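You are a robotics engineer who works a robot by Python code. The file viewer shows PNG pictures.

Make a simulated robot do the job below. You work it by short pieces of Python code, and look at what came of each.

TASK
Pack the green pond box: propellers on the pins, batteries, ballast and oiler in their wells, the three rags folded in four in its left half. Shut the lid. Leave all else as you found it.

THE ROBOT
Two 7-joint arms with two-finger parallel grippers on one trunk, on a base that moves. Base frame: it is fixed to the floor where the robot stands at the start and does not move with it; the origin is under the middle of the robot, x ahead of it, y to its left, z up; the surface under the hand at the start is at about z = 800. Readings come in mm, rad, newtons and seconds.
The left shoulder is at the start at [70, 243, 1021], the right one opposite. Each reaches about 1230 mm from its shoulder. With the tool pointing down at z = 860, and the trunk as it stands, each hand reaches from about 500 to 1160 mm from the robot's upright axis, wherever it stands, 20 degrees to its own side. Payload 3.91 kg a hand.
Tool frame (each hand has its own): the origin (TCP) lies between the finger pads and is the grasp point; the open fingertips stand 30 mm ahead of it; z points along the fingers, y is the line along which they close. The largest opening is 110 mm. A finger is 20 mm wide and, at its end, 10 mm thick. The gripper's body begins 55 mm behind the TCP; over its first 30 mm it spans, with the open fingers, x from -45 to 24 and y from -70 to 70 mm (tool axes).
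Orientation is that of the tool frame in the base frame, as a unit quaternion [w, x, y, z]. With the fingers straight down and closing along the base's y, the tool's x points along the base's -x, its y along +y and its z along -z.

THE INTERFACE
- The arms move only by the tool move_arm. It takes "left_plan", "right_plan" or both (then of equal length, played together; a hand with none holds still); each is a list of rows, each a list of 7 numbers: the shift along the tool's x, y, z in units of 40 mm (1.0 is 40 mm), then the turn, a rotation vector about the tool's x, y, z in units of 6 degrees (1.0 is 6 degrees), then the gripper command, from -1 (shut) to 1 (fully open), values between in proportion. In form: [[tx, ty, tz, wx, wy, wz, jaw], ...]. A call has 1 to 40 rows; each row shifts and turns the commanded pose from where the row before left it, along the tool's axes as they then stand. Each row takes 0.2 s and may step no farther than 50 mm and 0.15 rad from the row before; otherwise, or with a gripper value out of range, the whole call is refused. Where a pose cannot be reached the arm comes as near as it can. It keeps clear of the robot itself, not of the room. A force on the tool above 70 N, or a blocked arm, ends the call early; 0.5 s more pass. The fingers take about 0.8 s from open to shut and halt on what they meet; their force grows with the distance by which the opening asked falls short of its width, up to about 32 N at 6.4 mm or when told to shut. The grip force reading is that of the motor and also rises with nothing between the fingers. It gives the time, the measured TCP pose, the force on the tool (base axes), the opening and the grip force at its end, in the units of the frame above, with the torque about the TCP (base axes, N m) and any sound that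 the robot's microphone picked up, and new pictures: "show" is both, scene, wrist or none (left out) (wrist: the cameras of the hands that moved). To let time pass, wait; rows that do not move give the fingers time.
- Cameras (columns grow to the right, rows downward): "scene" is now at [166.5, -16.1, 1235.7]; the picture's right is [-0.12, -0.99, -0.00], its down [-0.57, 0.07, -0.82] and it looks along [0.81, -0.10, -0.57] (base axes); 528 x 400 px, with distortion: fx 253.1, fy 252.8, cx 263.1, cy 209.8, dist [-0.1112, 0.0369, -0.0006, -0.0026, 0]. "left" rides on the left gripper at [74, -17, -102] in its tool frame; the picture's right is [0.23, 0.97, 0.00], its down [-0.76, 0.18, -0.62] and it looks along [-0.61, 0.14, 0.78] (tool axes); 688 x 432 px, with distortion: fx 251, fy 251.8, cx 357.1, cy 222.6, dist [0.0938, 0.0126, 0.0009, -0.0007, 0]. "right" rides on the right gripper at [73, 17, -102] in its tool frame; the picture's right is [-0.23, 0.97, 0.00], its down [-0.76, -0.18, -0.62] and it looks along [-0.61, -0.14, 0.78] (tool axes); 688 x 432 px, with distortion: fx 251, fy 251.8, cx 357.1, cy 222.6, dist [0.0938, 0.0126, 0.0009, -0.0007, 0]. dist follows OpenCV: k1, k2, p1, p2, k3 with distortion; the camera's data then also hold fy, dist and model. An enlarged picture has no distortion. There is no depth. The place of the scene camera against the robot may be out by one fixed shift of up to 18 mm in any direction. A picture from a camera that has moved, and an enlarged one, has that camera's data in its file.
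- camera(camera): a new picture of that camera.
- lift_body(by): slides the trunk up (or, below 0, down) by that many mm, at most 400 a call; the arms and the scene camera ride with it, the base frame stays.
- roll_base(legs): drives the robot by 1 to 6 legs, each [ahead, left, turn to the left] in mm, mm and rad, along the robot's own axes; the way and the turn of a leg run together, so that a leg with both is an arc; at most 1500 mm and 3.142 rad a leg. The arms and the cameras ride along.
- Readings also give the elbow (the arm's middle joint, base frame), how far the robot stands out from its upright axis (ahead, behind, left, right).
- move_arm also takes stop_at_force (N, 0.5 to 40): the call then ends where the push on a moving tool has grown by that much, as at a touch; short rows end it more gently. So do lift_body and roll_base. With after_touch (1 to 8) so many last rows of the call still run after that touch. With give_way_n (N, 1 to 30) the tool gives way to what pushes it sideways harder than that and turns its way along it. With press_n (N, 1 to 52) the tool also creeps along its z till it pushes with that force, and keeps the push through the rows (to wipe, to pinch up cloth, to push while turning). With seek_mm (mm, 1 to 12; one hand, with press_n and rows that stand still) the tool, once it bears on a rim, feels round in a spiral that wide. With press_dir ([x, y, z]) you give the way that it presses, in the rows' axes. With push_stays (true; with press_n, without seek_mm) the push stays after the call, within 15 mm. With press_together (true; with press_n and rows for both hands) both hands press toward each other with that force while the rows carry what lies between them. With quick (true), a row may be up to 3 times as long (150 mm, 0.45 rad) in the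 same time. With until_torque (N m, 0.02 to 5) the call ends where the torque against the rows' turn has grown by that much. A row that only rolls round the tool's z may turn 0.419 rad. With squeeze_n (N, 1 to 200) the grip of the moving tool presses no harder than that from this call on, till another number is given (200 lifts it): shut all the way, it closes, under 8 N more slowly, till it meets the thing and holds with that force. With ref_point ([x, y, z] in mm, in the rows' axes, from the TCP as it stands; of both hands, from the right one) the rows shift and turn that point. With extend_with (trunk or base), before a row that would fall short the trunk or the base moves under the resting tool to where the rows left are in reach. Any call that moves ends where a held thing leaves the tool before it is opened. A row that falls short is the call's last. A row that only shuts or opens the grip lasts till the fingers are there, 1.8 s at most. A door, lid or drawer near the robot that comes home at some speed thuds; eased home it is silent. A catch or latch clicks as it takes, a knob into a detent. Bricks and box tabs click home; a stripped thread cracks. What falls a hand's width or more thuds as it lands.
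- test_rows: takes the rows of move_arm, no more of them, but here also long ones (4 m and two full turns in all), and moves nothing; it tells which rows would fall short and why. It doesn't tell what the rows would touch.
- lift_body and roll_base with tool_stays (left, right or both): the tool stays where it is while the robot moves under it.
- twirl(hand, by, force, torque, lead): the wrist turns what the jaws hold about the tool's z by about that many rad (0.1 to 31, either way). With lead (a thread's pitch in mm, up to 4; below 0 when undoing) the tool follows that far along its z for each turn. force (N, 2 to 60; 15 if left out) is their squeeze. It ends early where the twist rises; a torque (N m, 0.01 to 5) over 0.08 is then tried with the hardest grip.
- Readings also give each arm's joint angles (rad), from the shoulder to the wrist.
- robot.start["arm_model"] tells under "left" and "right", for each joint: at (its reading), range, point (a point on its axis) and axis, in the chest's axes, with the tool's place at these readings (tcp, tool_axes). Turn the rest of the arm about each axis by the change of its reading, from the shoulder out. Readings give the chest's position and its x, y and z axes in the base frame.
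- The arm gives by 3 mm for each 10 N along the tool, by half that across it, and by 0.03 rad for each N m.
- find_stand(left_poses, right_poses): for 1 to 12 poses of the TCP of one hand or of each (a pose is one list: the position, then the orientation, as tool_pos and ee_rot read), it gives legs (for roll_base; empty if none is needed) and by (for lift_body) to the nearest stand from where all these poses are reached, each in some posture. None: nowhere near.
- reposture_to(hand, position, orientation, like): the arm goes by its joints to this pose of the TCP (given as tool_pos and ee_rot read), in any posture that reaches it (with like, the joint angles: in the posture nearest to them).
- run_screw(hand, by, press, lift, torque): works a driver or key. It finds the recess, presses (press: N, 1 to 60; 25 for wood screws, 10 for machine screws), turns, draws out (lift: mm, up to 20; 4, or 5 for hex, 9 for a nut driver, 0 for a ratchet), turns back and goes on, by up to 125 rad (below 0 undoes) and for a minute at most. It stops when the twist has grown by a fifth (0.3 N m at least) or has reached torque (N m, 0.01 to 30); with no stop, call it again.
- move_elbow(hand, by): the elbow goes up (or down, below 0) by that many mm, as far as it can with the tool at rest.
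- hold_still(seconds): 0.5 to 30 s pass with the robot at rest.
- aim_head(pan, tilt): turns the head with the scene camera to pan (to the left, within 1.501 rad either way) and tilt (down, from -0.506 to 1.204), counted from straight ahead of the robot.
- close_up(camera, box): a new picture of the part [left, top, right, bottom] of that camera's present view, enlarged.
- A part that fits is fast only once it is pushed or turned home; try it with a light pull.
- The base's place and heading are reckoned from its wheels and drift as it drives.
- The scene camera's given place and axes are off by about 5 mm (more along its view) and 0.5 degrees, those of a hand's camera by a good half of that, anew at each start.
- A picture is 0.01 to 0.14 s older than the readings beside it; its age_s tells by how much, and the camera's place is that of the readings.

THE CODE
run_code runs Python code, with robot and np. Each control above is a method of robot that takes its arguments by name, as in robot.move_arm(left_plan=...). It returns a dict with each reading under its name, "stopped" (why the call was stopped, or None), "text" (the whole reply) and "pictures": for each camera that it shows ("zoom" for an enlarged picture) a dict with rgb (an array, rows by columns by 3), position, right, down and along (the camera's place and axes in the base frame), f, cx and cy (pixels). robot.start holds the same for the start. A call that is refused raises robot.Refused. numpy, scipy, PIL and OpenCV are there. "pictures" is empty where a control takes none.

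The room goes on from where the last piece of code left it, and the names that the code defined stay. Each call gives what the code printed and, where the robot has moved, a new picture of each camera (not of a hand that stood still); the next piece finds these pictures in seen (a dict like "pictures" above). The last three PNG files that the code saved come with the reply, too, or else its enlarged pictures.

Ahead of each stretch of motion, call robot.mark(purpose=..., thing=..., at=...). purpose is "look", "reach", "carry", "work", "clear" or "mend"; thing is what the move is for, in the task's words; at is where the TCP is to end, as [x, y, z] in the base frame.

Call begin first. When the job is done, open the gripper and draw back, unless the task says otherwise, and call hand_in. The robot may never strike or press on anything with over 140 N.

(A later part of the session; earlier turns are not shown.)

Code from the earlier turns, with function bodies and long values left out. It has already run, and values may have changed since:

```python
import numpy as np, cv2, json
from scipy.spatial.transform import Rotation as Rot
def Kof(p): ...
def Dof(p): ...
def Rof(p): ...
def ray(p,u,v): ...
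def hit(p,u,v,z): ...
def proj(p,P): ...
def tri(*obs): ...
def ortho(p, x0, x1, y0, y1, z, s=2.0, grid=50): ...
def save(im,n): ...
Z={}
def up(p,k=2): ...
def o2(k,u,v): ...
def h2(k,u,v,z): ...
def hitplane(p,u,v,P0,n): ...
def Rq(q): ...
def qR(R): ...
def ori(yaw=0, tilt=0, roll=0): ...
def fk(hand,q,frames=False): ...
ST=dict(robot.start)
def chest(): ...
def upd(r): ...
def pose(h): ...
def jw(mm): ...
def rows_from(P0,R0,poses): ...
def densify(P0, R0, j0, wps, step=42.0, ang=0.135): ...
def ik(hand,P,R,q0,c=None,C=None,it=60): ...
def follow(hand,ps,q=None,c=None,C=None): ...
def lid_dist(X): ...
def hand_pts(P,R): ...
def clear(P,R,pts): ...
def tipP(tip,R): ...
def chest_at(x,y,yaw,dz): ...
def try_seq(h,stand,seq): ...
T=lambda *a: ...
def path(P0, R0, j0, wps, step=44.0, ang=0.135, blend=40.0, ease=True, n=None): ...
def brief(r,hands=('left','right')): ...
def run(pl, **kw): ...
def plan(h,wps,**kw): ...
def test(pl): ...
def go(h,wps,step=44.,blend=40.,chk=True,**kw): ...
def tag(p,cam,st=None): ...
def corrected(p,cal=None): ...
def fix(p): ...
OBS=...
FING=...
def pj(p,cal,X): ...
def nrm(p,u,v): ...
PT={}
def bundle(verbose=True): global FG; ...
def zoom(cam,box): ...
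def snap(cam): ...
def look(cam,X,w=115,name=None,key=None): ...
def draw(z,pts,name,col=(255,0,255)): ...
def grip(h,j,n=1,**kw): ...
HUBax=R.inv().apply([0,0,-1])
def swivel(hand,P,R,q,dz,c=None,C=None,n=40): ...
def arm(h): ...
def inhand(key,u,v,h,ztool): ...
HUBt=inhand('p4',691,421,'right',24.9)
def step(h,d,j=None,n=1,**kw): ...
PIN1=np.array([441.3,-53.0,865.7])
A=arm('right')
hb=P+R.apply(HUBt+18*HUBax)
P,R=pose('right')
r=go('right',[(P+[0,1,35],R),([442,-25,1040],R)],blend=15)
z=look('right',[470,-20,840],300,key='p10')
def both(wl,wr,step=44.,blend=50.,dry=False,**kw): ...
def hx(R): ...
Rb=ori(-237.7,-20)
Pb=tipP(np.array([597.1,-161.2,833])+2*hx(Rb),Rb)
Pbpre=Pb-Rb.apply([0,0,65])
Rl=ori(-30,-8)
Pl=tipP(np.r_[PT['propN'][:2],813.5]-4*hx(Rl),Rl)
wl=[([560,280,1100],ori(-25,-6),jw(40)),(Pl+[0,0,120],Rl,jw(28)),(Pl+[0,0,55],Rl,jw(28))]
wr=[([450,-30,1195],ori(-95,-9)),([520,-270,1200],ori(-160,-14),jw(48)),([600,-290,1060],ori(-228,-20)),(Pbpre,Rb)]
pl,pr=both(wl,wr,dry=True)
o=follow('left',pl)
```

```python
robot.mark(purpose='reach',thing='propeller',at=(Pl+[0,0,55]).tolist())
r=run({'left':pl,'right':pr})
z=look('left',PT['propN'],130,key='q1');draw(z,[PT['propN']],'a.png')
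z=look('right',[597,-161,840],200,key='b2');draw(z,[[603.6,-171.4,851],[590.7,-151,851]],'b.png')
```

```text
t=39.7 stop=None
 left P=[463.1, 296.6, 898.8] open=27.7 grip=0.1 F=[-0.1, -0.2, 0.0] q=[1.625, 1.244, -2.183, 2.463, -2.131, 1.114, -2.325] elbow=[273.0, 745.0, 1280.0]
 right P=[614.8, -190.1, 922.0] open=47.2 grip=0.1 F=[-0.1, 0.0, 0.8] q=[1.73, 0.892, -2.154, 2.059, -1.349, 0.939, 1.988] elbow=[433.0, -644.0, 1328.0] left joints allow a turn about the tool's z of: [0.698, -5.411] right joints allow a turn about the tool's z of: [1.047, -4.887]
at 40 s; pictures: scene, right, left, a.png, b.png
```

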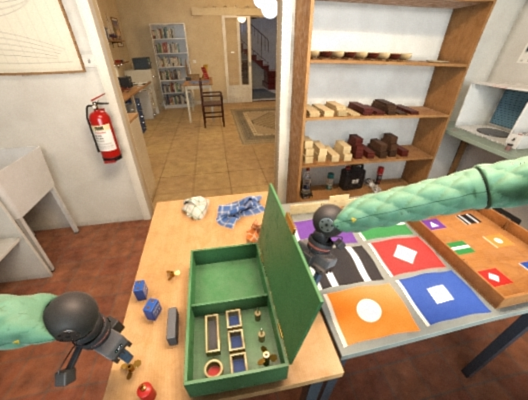

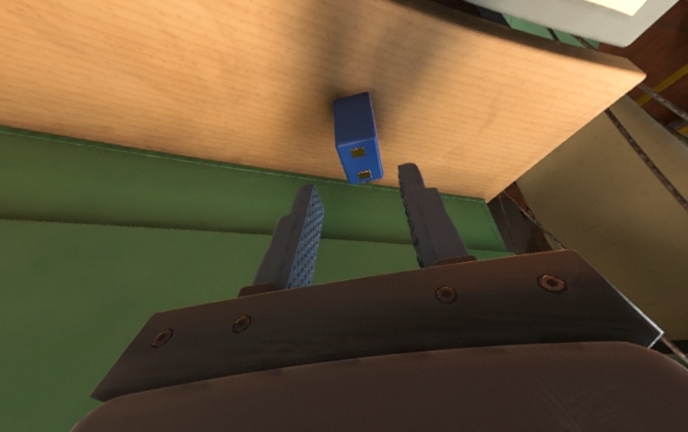

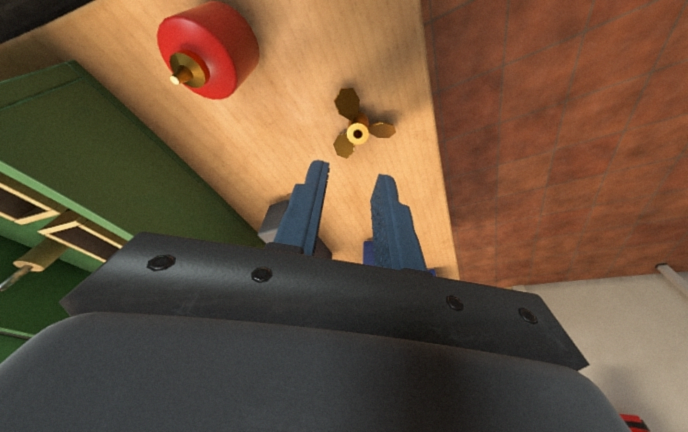

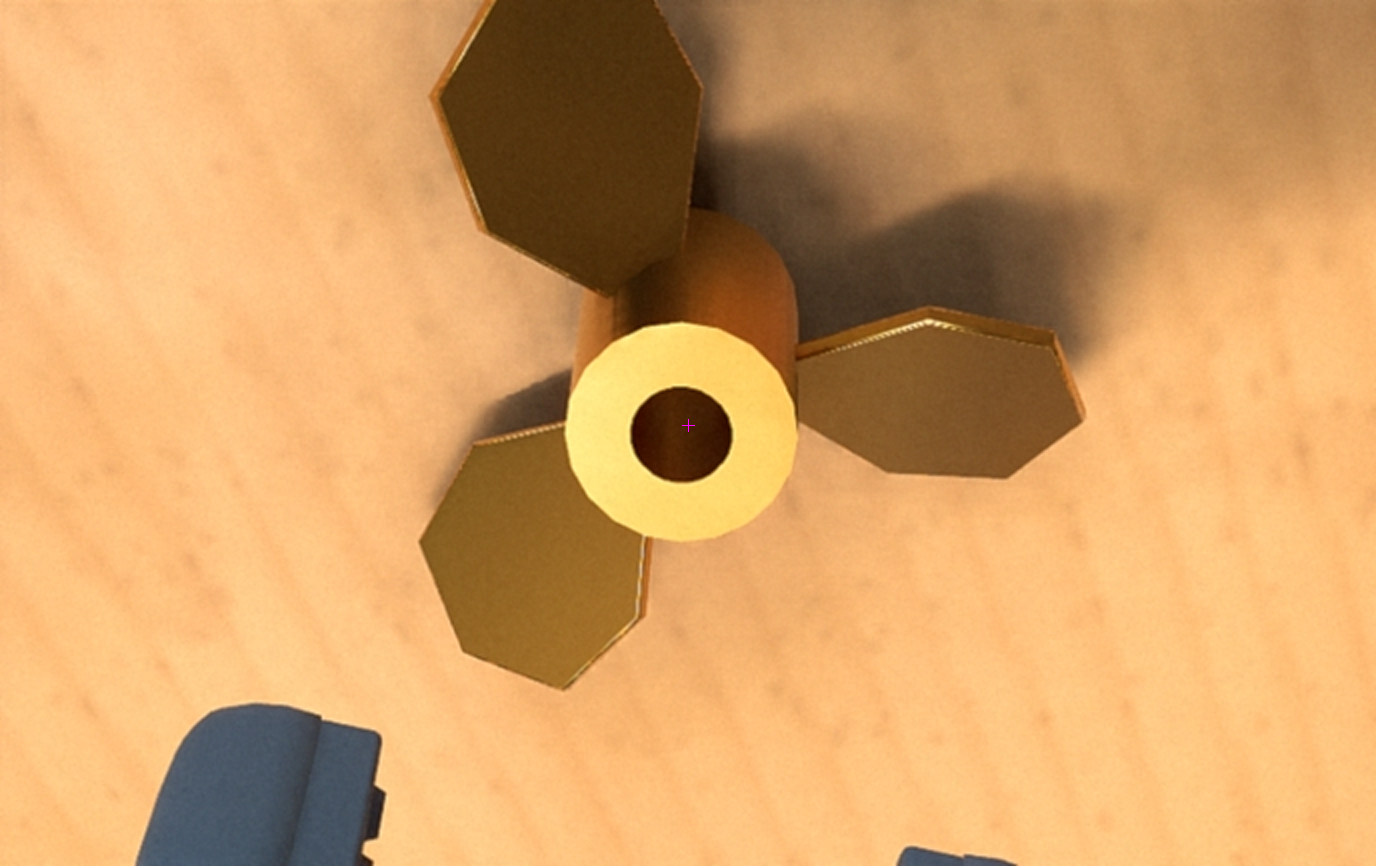

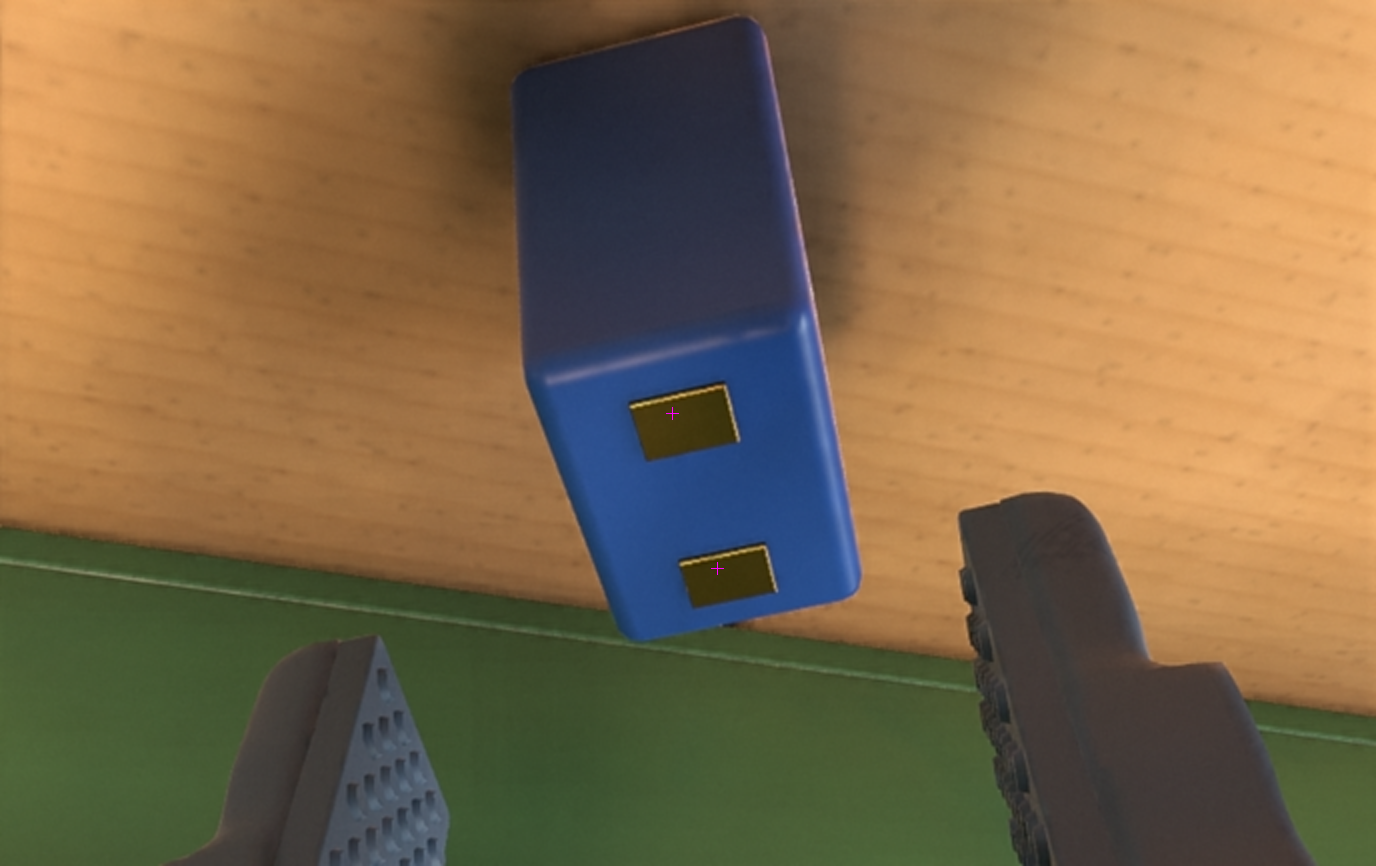

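```python
OBS['propN'].append(('q1',682,434));OBS['b3a']=[('b1',463,545),('b2',685,423)];OBS['b3b']=[('b1',693,674),('b2',729,577)]
FING.append(('q1','left',1,-1,382,733))
z=look('left',[408,250,830],200,key='q2');save(up(z),'b.png')
bundle(False);print(PT['propN'],PT['b3a'],PT['b3b'])
C0=PT['propN']
for uv in ((1083,417),(464,651)):
    X=h2('q1',*uv,809.4)-C0;print(np.hypot(*X[:2]),np.degrees(np.arctan2(X[1],X[0])))
Pl=tipP(np.r_[PT['propN'][:2],813.3]-4*hx(Rl),Rl)
robot.mark(purpose='reach',thing='propeller',at=Pl.tolist())
r=go('left',[(Pl+[0,0,25],Rl),(Pl,Rl)],step=20,blend=10);print(Pl)
z=look('left',PT['propN'],140,key='q3');draw(z,[PT['propN']],'a.png')
```

```text
{'scene': [0.14, 1.07, -0.96, 0.24, -0.38, 0.08, -15.64, -0.33, -7.41], 'left': [4.35, 1.11, -1.18, -0.04, 0.14, 0.09], 'right': [-1.17, -4.09, 2.55, 0.08, 0.08, 0.01]} [ 9.3  0.8 29.8]
[463.8 297.8 818.7] [ 602.6 -172.3  852.9] [ 589.7 -152.2  852.9]
28.55695754655357 66.7429091810284
28.62519093722422 -53.41035474803828
4 rows: every row is in reach
t=41.1 stop=None
 left P=[463.5, 298.0, 842.8] open=27.7 grip=0.0 F=[-0.1, 0.2, 0.2] q=[1.463, 1.213, -2.138, 2.395, -2.243, 1.066, -2.304] elbow=[285.0, 738.0, 1250.0] left joints allow a turn about the tool's z of: [0.873, -5.411]
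[463.6 297.9 843. ]
at 41 s; pictures: scene, left, b.png, a.png
```

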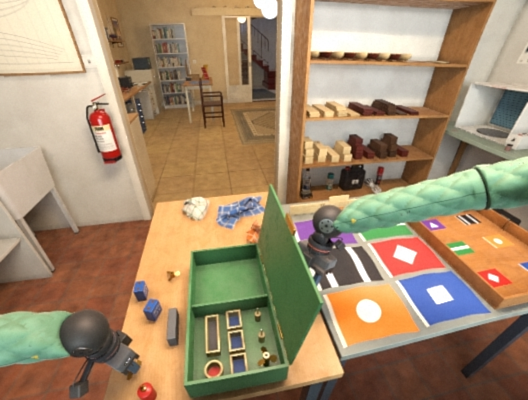

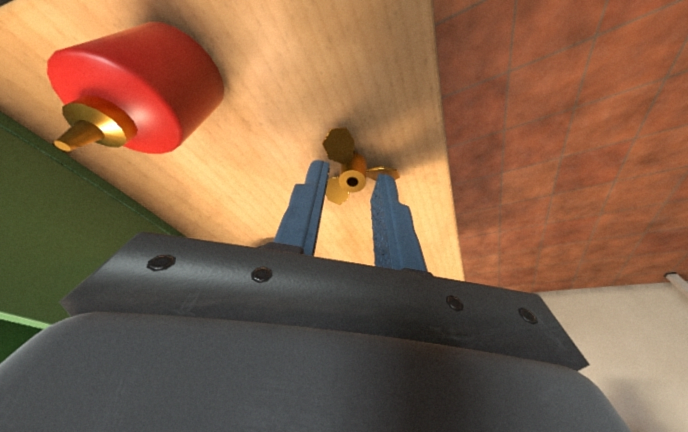

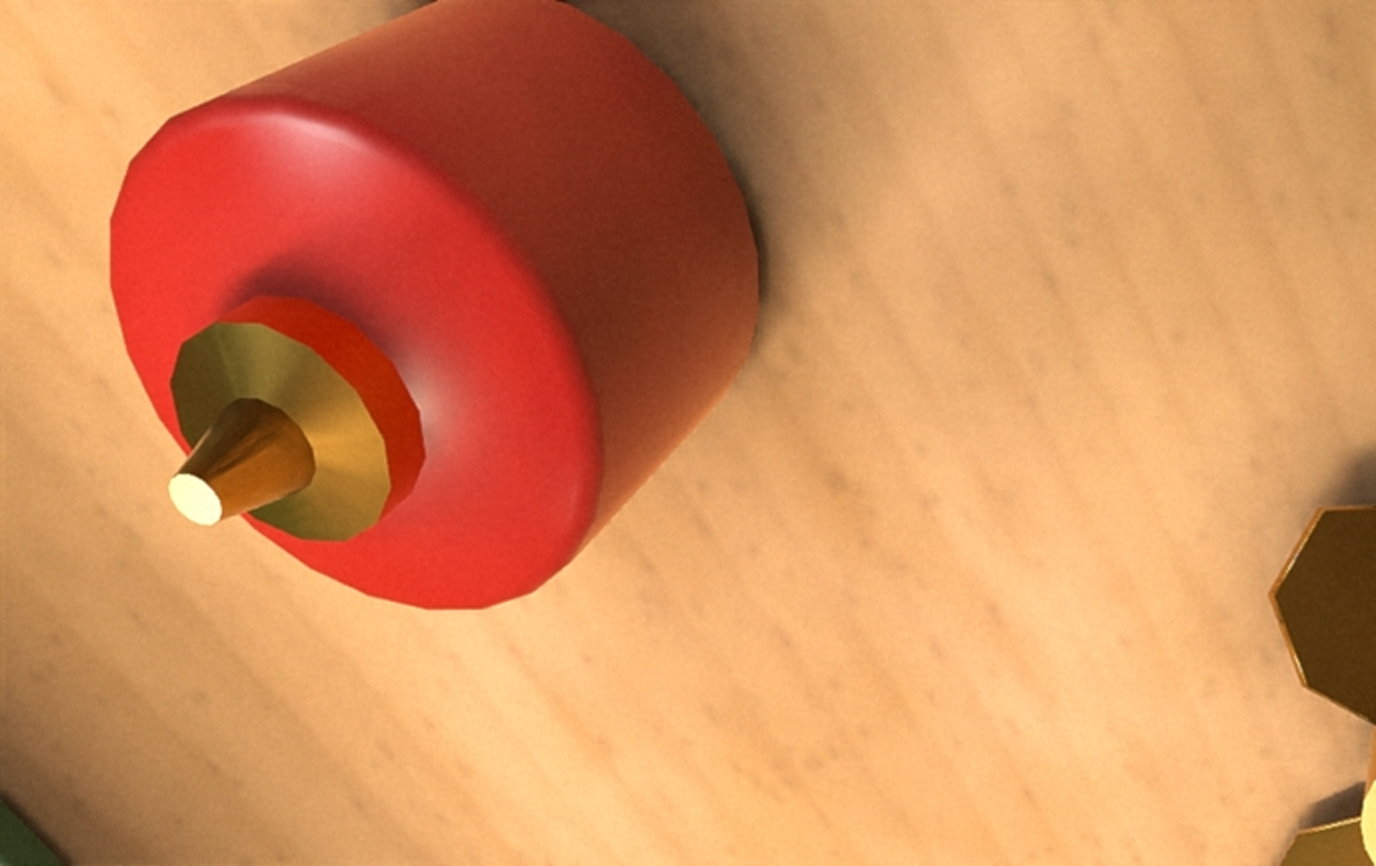

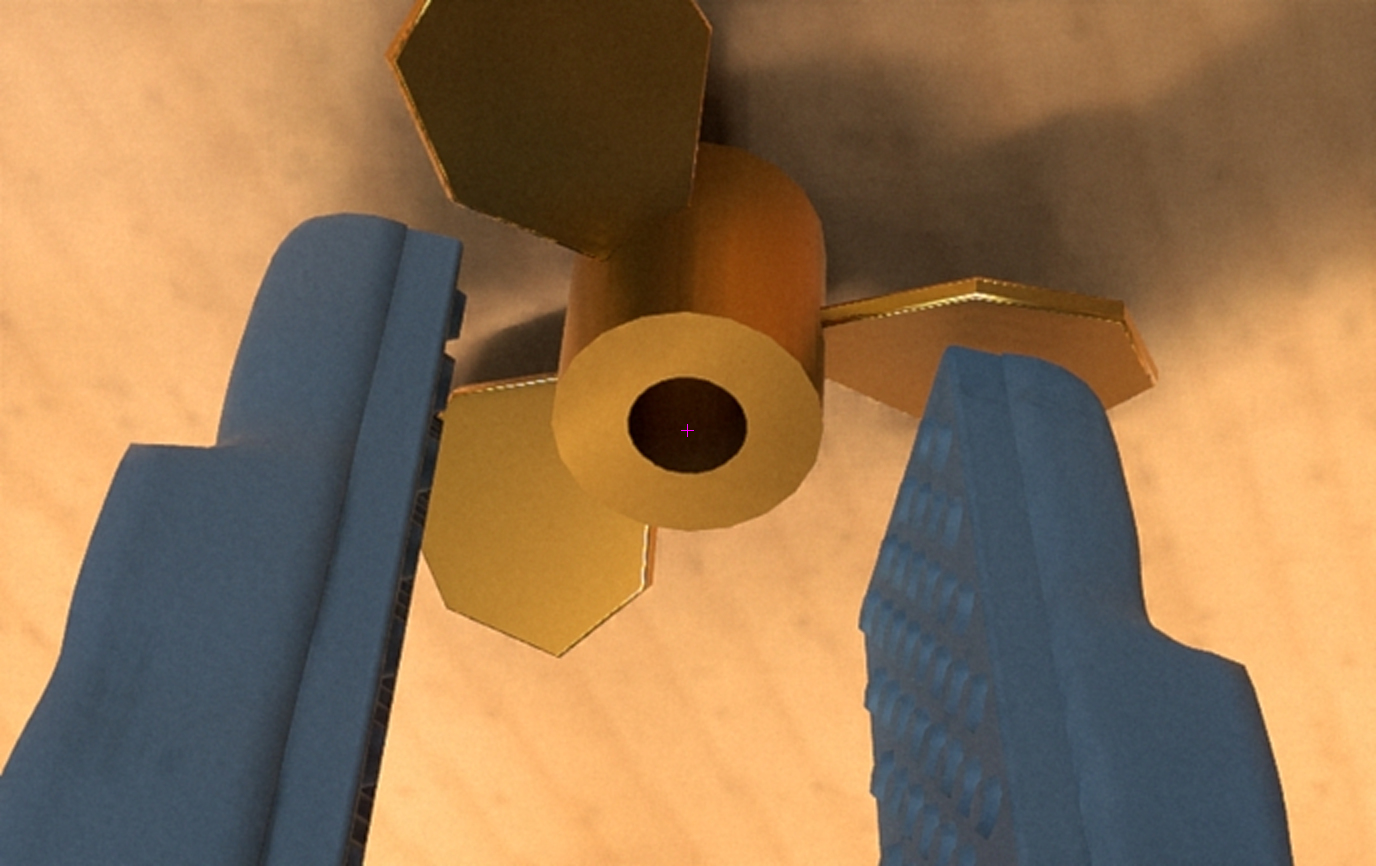

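```python
OBS['propN'].append(('q3',688,425));FING.append(('q3','left',1,-1,462,241));FING.append(('q3','left',1,1,948,347));FING.append(('q3','left',-1,1,860,606))
z=look('left',[408,250,840],230,key='q4')
r=grip('left',-1,2,squeeze_n=25)
P,R=pose('left');HUBt=R.inv().apply(PT['propN']-P);HUBax=R.inv().apply([0,0,-1]);print(HUBt)
Rp=Rot.from_euler('z',-54,degrees=True)*R
Pa=PT['pin2']+[0,0,18+22]-Rp.apply(HUBt)
robot.mark(purpose='carry',thing='propeller',at=(Pa-[0,0,45]).tolist())
r=go('left',[(P+[0,0,110],R),([505,0,985],Rp),(Pa+[0,3,25],Rp),(Pa,Rp)],blend=50)
print(clear(*pose('left'),arm('left')))
P,R=pose('left');z=look('left',PT['pin2']+[0,0,15],160,key='q5');draw(z,[PT['pin2'],P+R.apply(HUBt)],'a.png');save(up(Z['q4']),'b.png')
```

```text
t=42.3 stop=None
 left P=[463.3, 297.4, 843.3] open=14.0 grip=23.7 F=[-0.1, 0.3, 1.0] q=[1.463, 1.213, -2.138, 2.395, -2.239, 1.066, -2.304] elbow=[285.0, 738.0, 1250.0] left joints allow a turn about the tool's z of: [0.873, -5.411]
[ 3.2  0.8 24.4]
13 rows: every row is in reach
t=46.0 stop=None
 left P=[505.5, -50.4, 928.3] open=14.0 grip=24.0 F=[0.0, 0.1, -0.1] q=[1.571, 0.447, -1.957, 2.227, -1.874, 1.143, -2.772] elbow=[572.0, 445.0, 1279.0] left joints allow a turn about the tool's z of: [0.175, -6.283]
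(22, 38, 64)
at 46 s; pictures: scene, left, a.png, b.png
```

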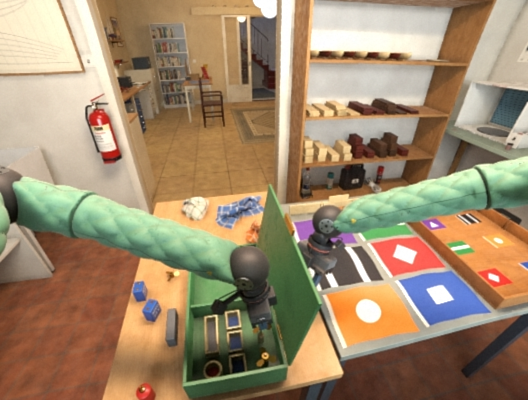

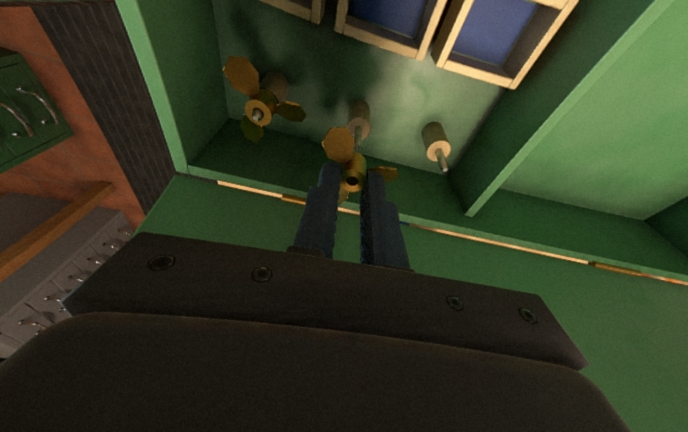

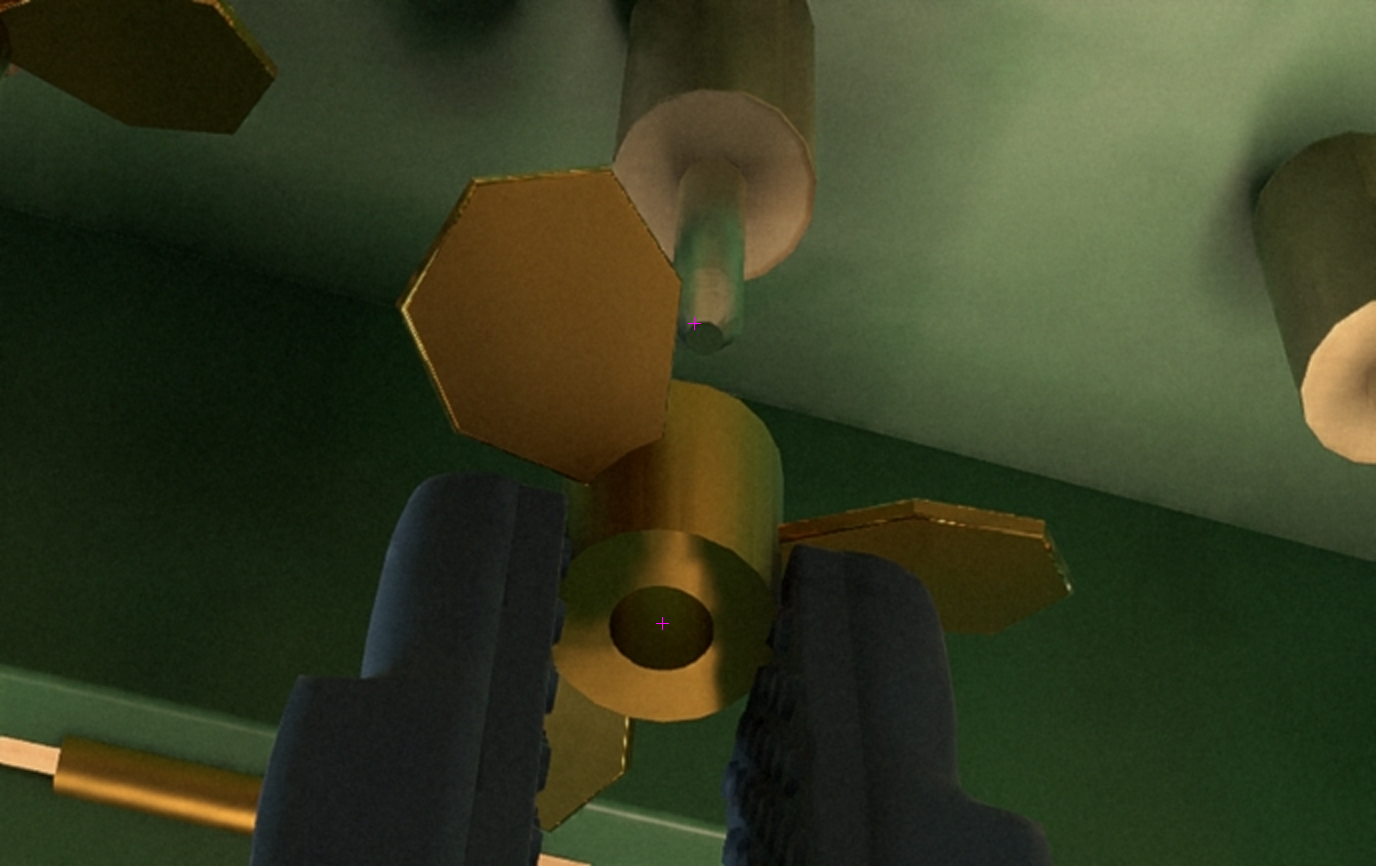

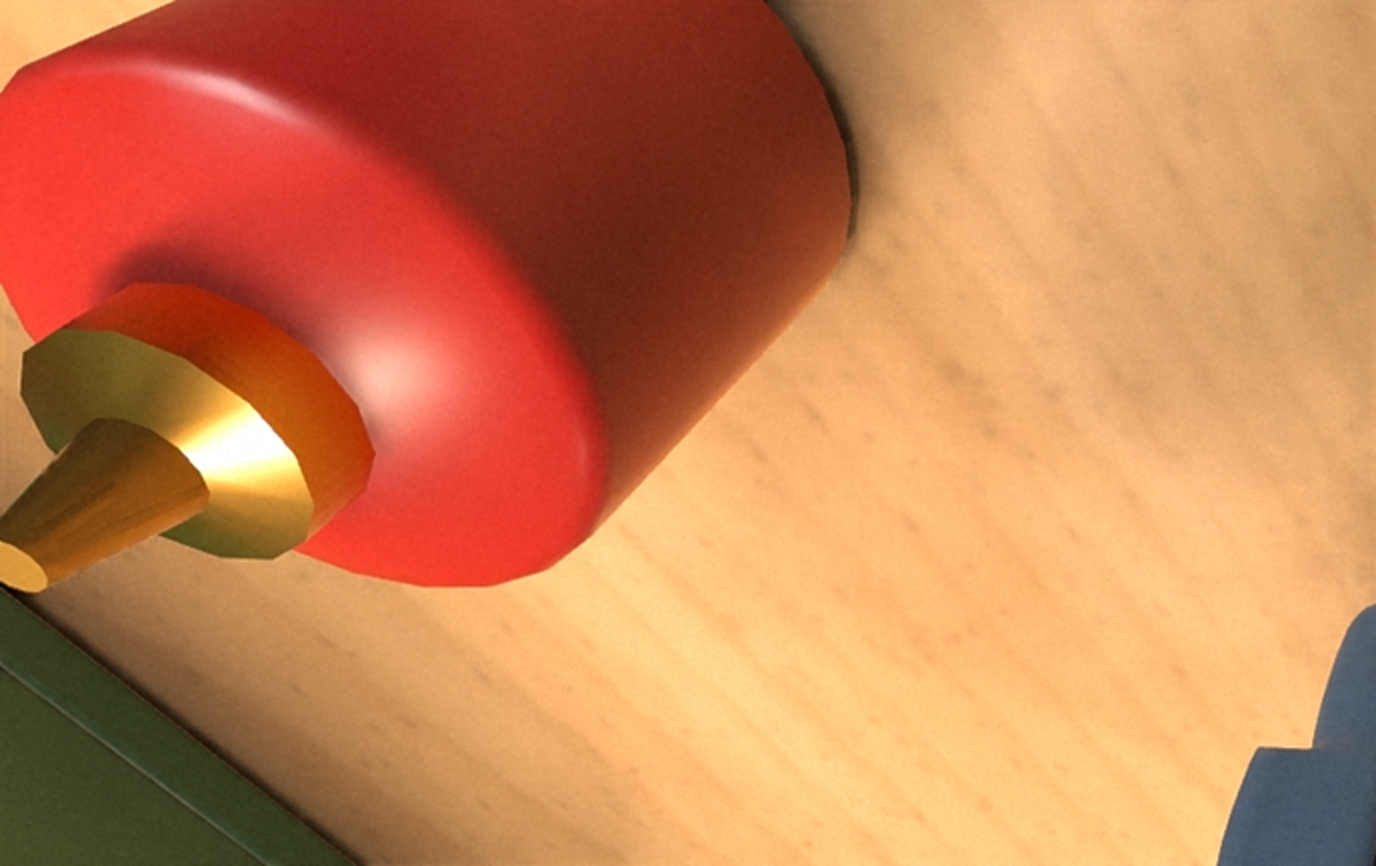

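```python
HUBt=inhand('q5',662,628,'left',24.4)
a=h2('q5',705,337,865.7);b=h2('q5',713,187,841);print(a,b,HUBt)
z=look('left',[540,15,833],330,key='q6');save(up(z),'b.png')
def slide_on(h,pin,zend=843.):
    P,R=pose(h);hb=P+R.apply(HUBt+18*HUBax)
    r=step(h,np.r_[pin[:2],871.5]-hb)
    P,R=pose(h);hb=P+R.apply(HUBt+18*HUBax);print('hub bottom',hb)
    if np.linalg.norm(hb[:2]-pin[:2])>1.6: return
    r=step(h,np.r_[pin[:2]-hb[:2],0]*0+[0,0,zend-hb[2]],n=6,stop_at_force=4)
    P,R=pose(h);print('hub bottom',P+R.apply(HUBt+18*HUBax))
slide_on('left',(a+b)/2)
P,R=pose('left');z=look('left',P+R.apply(HUBt)-[0,0,8],140,key='q7');draw(z,[a,P+R.apply(HUBt)],'a.png')
```

```text
[508.1 -50.4 865.7] [508.1 -50.  841. ] [ 2.8  0.8 24.4]
t=46.8 stop=None
 left P=[506.7, -49.4, 914.2] open=14.0 grip=24.1 F=[-0.2, 0.0, 0.0] q=[1.553, 0.445, -1.969, 2.215, -1.895, 1.136, -2.773] elbow=[572.0, 445.0, 1270.0] left joints allow a turn about the tool's z of: [0.175, -6.283]
hub bottom [507.7 -49.6 871.6]
t=48.4 stop=None
 left P=[507.2, -50.1, 885.7] open=14.0 grip=24.0 F=[-0.1, -0.1, -0.1] q=[1.517, 0.438, -1.991, 2.189, -1.943, 1.121, -2.773] elbow=[573.0, 441.0, 1250.0] left joints allow a turn about the tool's z of: [0.524, -6.283]
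hub bottom [508.2 -50.3 843.1]
at 48 s; pictures: scene, left, b.png, a.png
```

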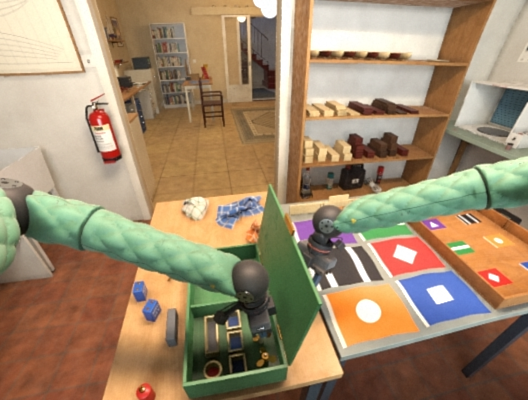

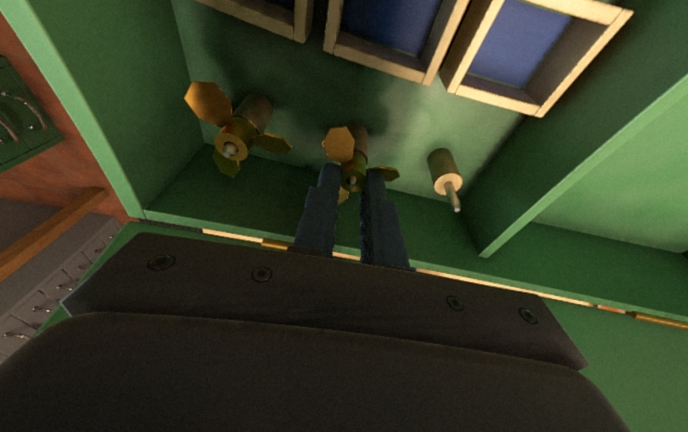

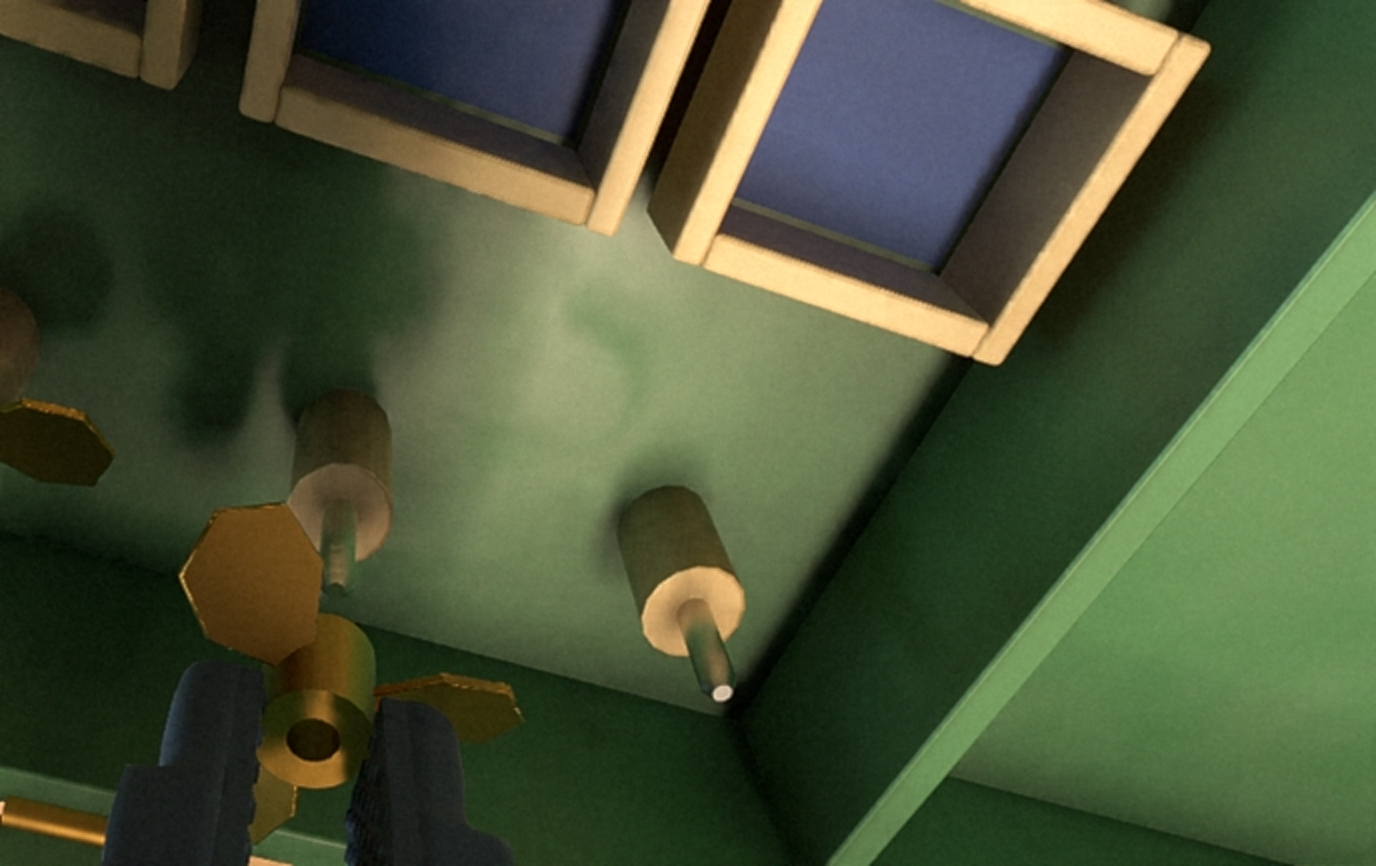

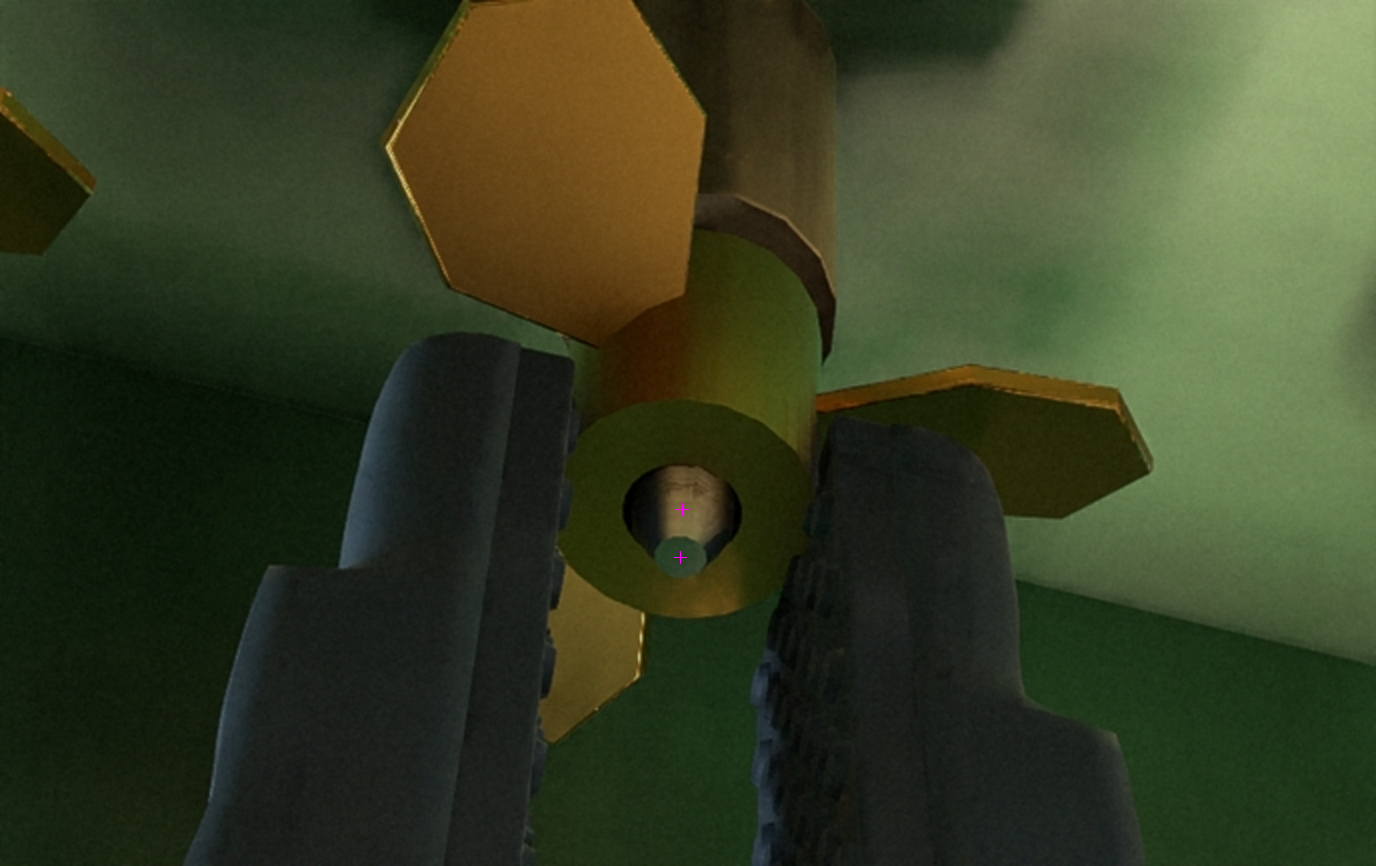

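```python
OBS['pin2']+= [('q5',705,337),('q7',681,556)];OBS['pin3'].append(('q6',722,692));OBS['oil']=[('q2',195,498),('q4',16,566),('s1',367,400),('t1',586,741)]
bundle(False);print(PT['pin3'],PT['propF'],PT['oil'])
C0=PT['propF']
angs=[]
for uv in ((369,310),(588,157),(552,432),(509,432)):
    X=h2('l1',*uv,809.4)-C0;print(np.hypot(*X[:2]).round(1),np.degrees(np.arctan2(X[1],X[0])).round());angs.append(np.degrees(np.arctan2(X[1],X[0])))
th=angs[0]-1
yaw=(th-35-180+100)%120-100;print('yaw',yaw)
Rl=ori(yaw,-8);Pl=tipP(np.r_[C0[:2],813.3]-4*hx(Rl),Rl)
P,R=pose('left')
ps=plan('left',[(P+[0,2,60],R,jw(27)),([720,190,975],Rl),(Pl+[0,0,55],Rl,jw(28))]);test({'left':ps})
```

```text
{'scene': [0.21, 1.09, -0.91, 0.28, -0.41, 0.06, -15.7, -0.92, -7.74], 'left': [4.54, 0.84, -1.33, -0.06, 0.13, 0.03], 'right': [-1.27, -4.08, 2.86, 0.11, 0.14, 0.04]} [ 9.3  0.7 29.8]
[572.9 -45.4 865.8] [779.7 238.6 818.6] [396.7 235.9 867.1]
28.4 -74.0
28.5 166.0
28.9 47.0
24.9 28.0
yaw -50.0853475708422
12 rows: left hand would fall short: row 11, 12 (row 11: joint 7 at its end (1 is at the shoulder); short by 6.0 mm and 0.0 rad; another posture of the arm reaches the last pose; with extend_with the robot looks for a place from which the rows are in reach)
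at 48 s; pictures: scene
```

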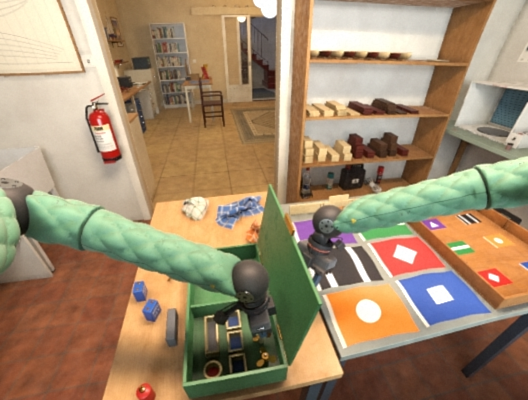

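```python
Rl=ori(10,-8);Pl=tipP(np.r_[C0[:2],812.3]+3.5*hx(Rl),Rl)
robot.mark(purpose='clear',thing='propeller',at=(P+[0,2,60]).tolist())
r=grip('left',jw(27),1)
robot.mark(purpose='reach',thing='propeller',at=Pl.tolist())
P,R=pose('left')
r=go('left',[(P+[0,2,75],R,jw(27)),([560,60,980],ori(-62,-8)),(Pl+[-10,-10,125],Rl),(Pl+[0,0,50],Rl,jw(28))],blend=30)
z=look('left',PT['propF'],130,key='q8');draw(z,[PT['propF']],'a.png')
```

```text
t=49.0 stop=None
 left P=[507.4, -49.8, 885.5] open=26.9 grip=0.0 F=[-0.1, 0.0, 0.2] q=[1.517, 0.438, -1.991, 2.189, -1.941, 1.121, -2.775] elbow=[573.0, 441.0, 1250.0] left joints allow a turn about the tool's z of: [0.524, -6.283]
17 rows: every row is in reach
t=53.6 stop=None
 left P=[772.1, 236.9, 891.1] open=26.9 grip=0.0 F=[-0.2, 0.1, 0.1] q=[1.541, 0.817, -1.932, 1.819, -1.833, 1.15, -1.885] elbow=[465.0, 613.0, 1270.0] left joints allow a turn about the tool's z of: [1.047, -5.061]
at 54 s; pictures: scene, left, a.png
```

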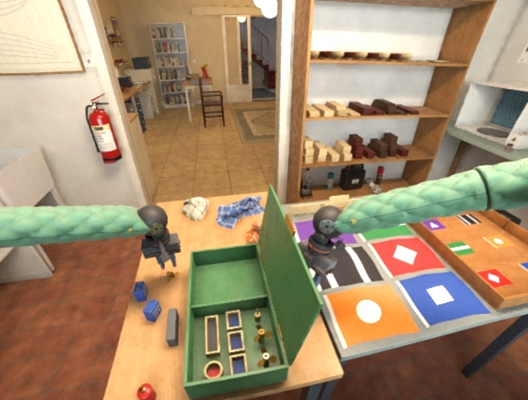

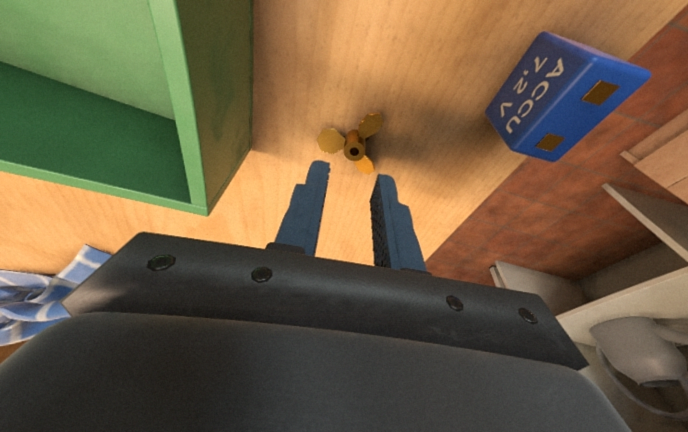

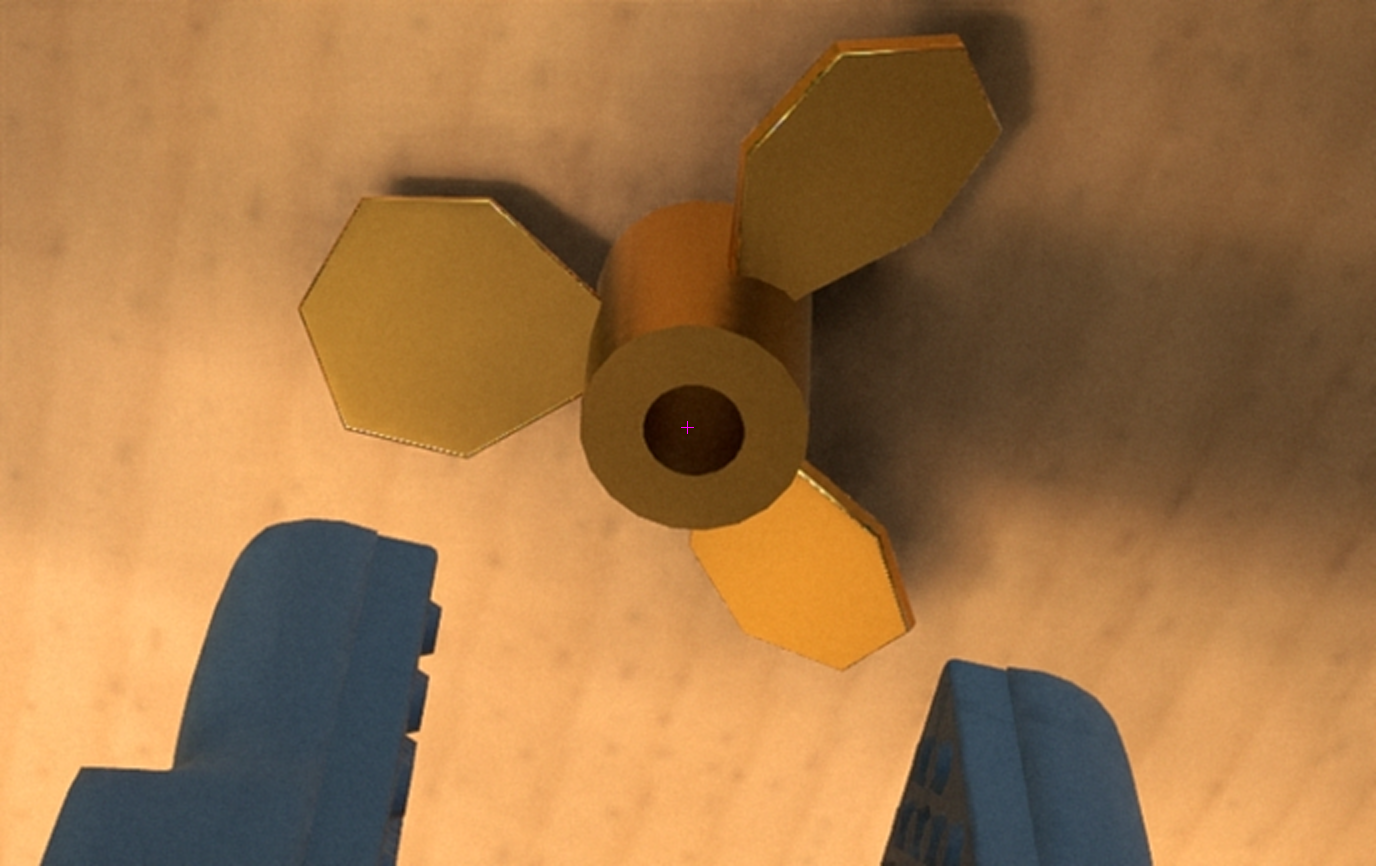

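```python
z=look('left',[705,325,835],230,key='q9');save(up(z),'b.png')
OBS['propF'].append(('q8',694,430));C0=h2('q8',694,430,818.6)
Pl=tipP(np.r_[C0[:2],812.4]+3.5*hx(Rl),Rl)
r=go('left',[(Pl,Rl)],step=18)
r=grip('left',-1,2,squeeze_n=25)
P,R=pose('left');HUBt=R.inv().apply(C0-P);HUBax=R.inv().apply([0,0,-1]);print(HUBt)
z=look('left',C0,140,key='q10');draw(z,[C0],'c.png')
assert 12<ST['left_opening']<16
Rp=Rot.from_euler('z',-88,degrees=True)*R
Pa=PT['pin3']+[.6,-.4,18+22]-Rp.apply(HUBt)
robot.mark(purpose='carry',thing='propeller',at=(Pa-[0,0,45]).tolist())
r=go('left',[(P+[0,0,125],Rot.from_euler('z',-15,degrees=True)*R),([580,0,985],Rp),(Pa+[0,3,25],Rp),(Pa,Rp)],blend=50)
print(clear(*pose('left'),arm('left')))
P,R=pose('left');z=look('left',PT['pin3']+[0,0,15],160,key='q11');draw(z,[PT['pin3'],P+R.apply(HUBt)],'a.png')
```

```text
4 rows: every row is in reach
t=54.8 stop=None
 left P=[772.9, 238.0, 841.2] open=26.9 grip=0.1 F=[0.1, 0.1, -0.1] q=[1.48, 0.794, -1.948, 1.777, -1.892, 1.103, -1.871] elbow=[471.0, 604.0, 1245.0] left joints allow a turn about the tool's z of: [1.047, -5.061]
t=56.0 stop=None
 left P=[772.7, 237.8, 841.5] open=14.8 grip=22.2 F=[0.0, 0.1, 0.2] q=[1.48, 0.792, -1.946, 1.775, -1.89, 1.105, -1.874] elbow=[471.0, 604.0, 1245.0] left joints allow a turn about the tool's z of: [1.047, -5.061]
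[-3.9  0.  23.7]
15 rows: every row is in reach
t=59.5 stop=None
 left P=[572.1, -39.7, 927.6] open=14.8 grip=21.6 F=[-0.1, 0.0, 0.2] q=[1.58, 0.48, -1.939, 2.122, -1.824, 1.129, -2.806] elbow=[566.0, 462.0, 1282.0] left joints allow a turn about the tool's z of: [0.175, -6.283]
(21, 44, 70)
at 59 s; pictures: scene, left, b.png, c.png, a.png
```

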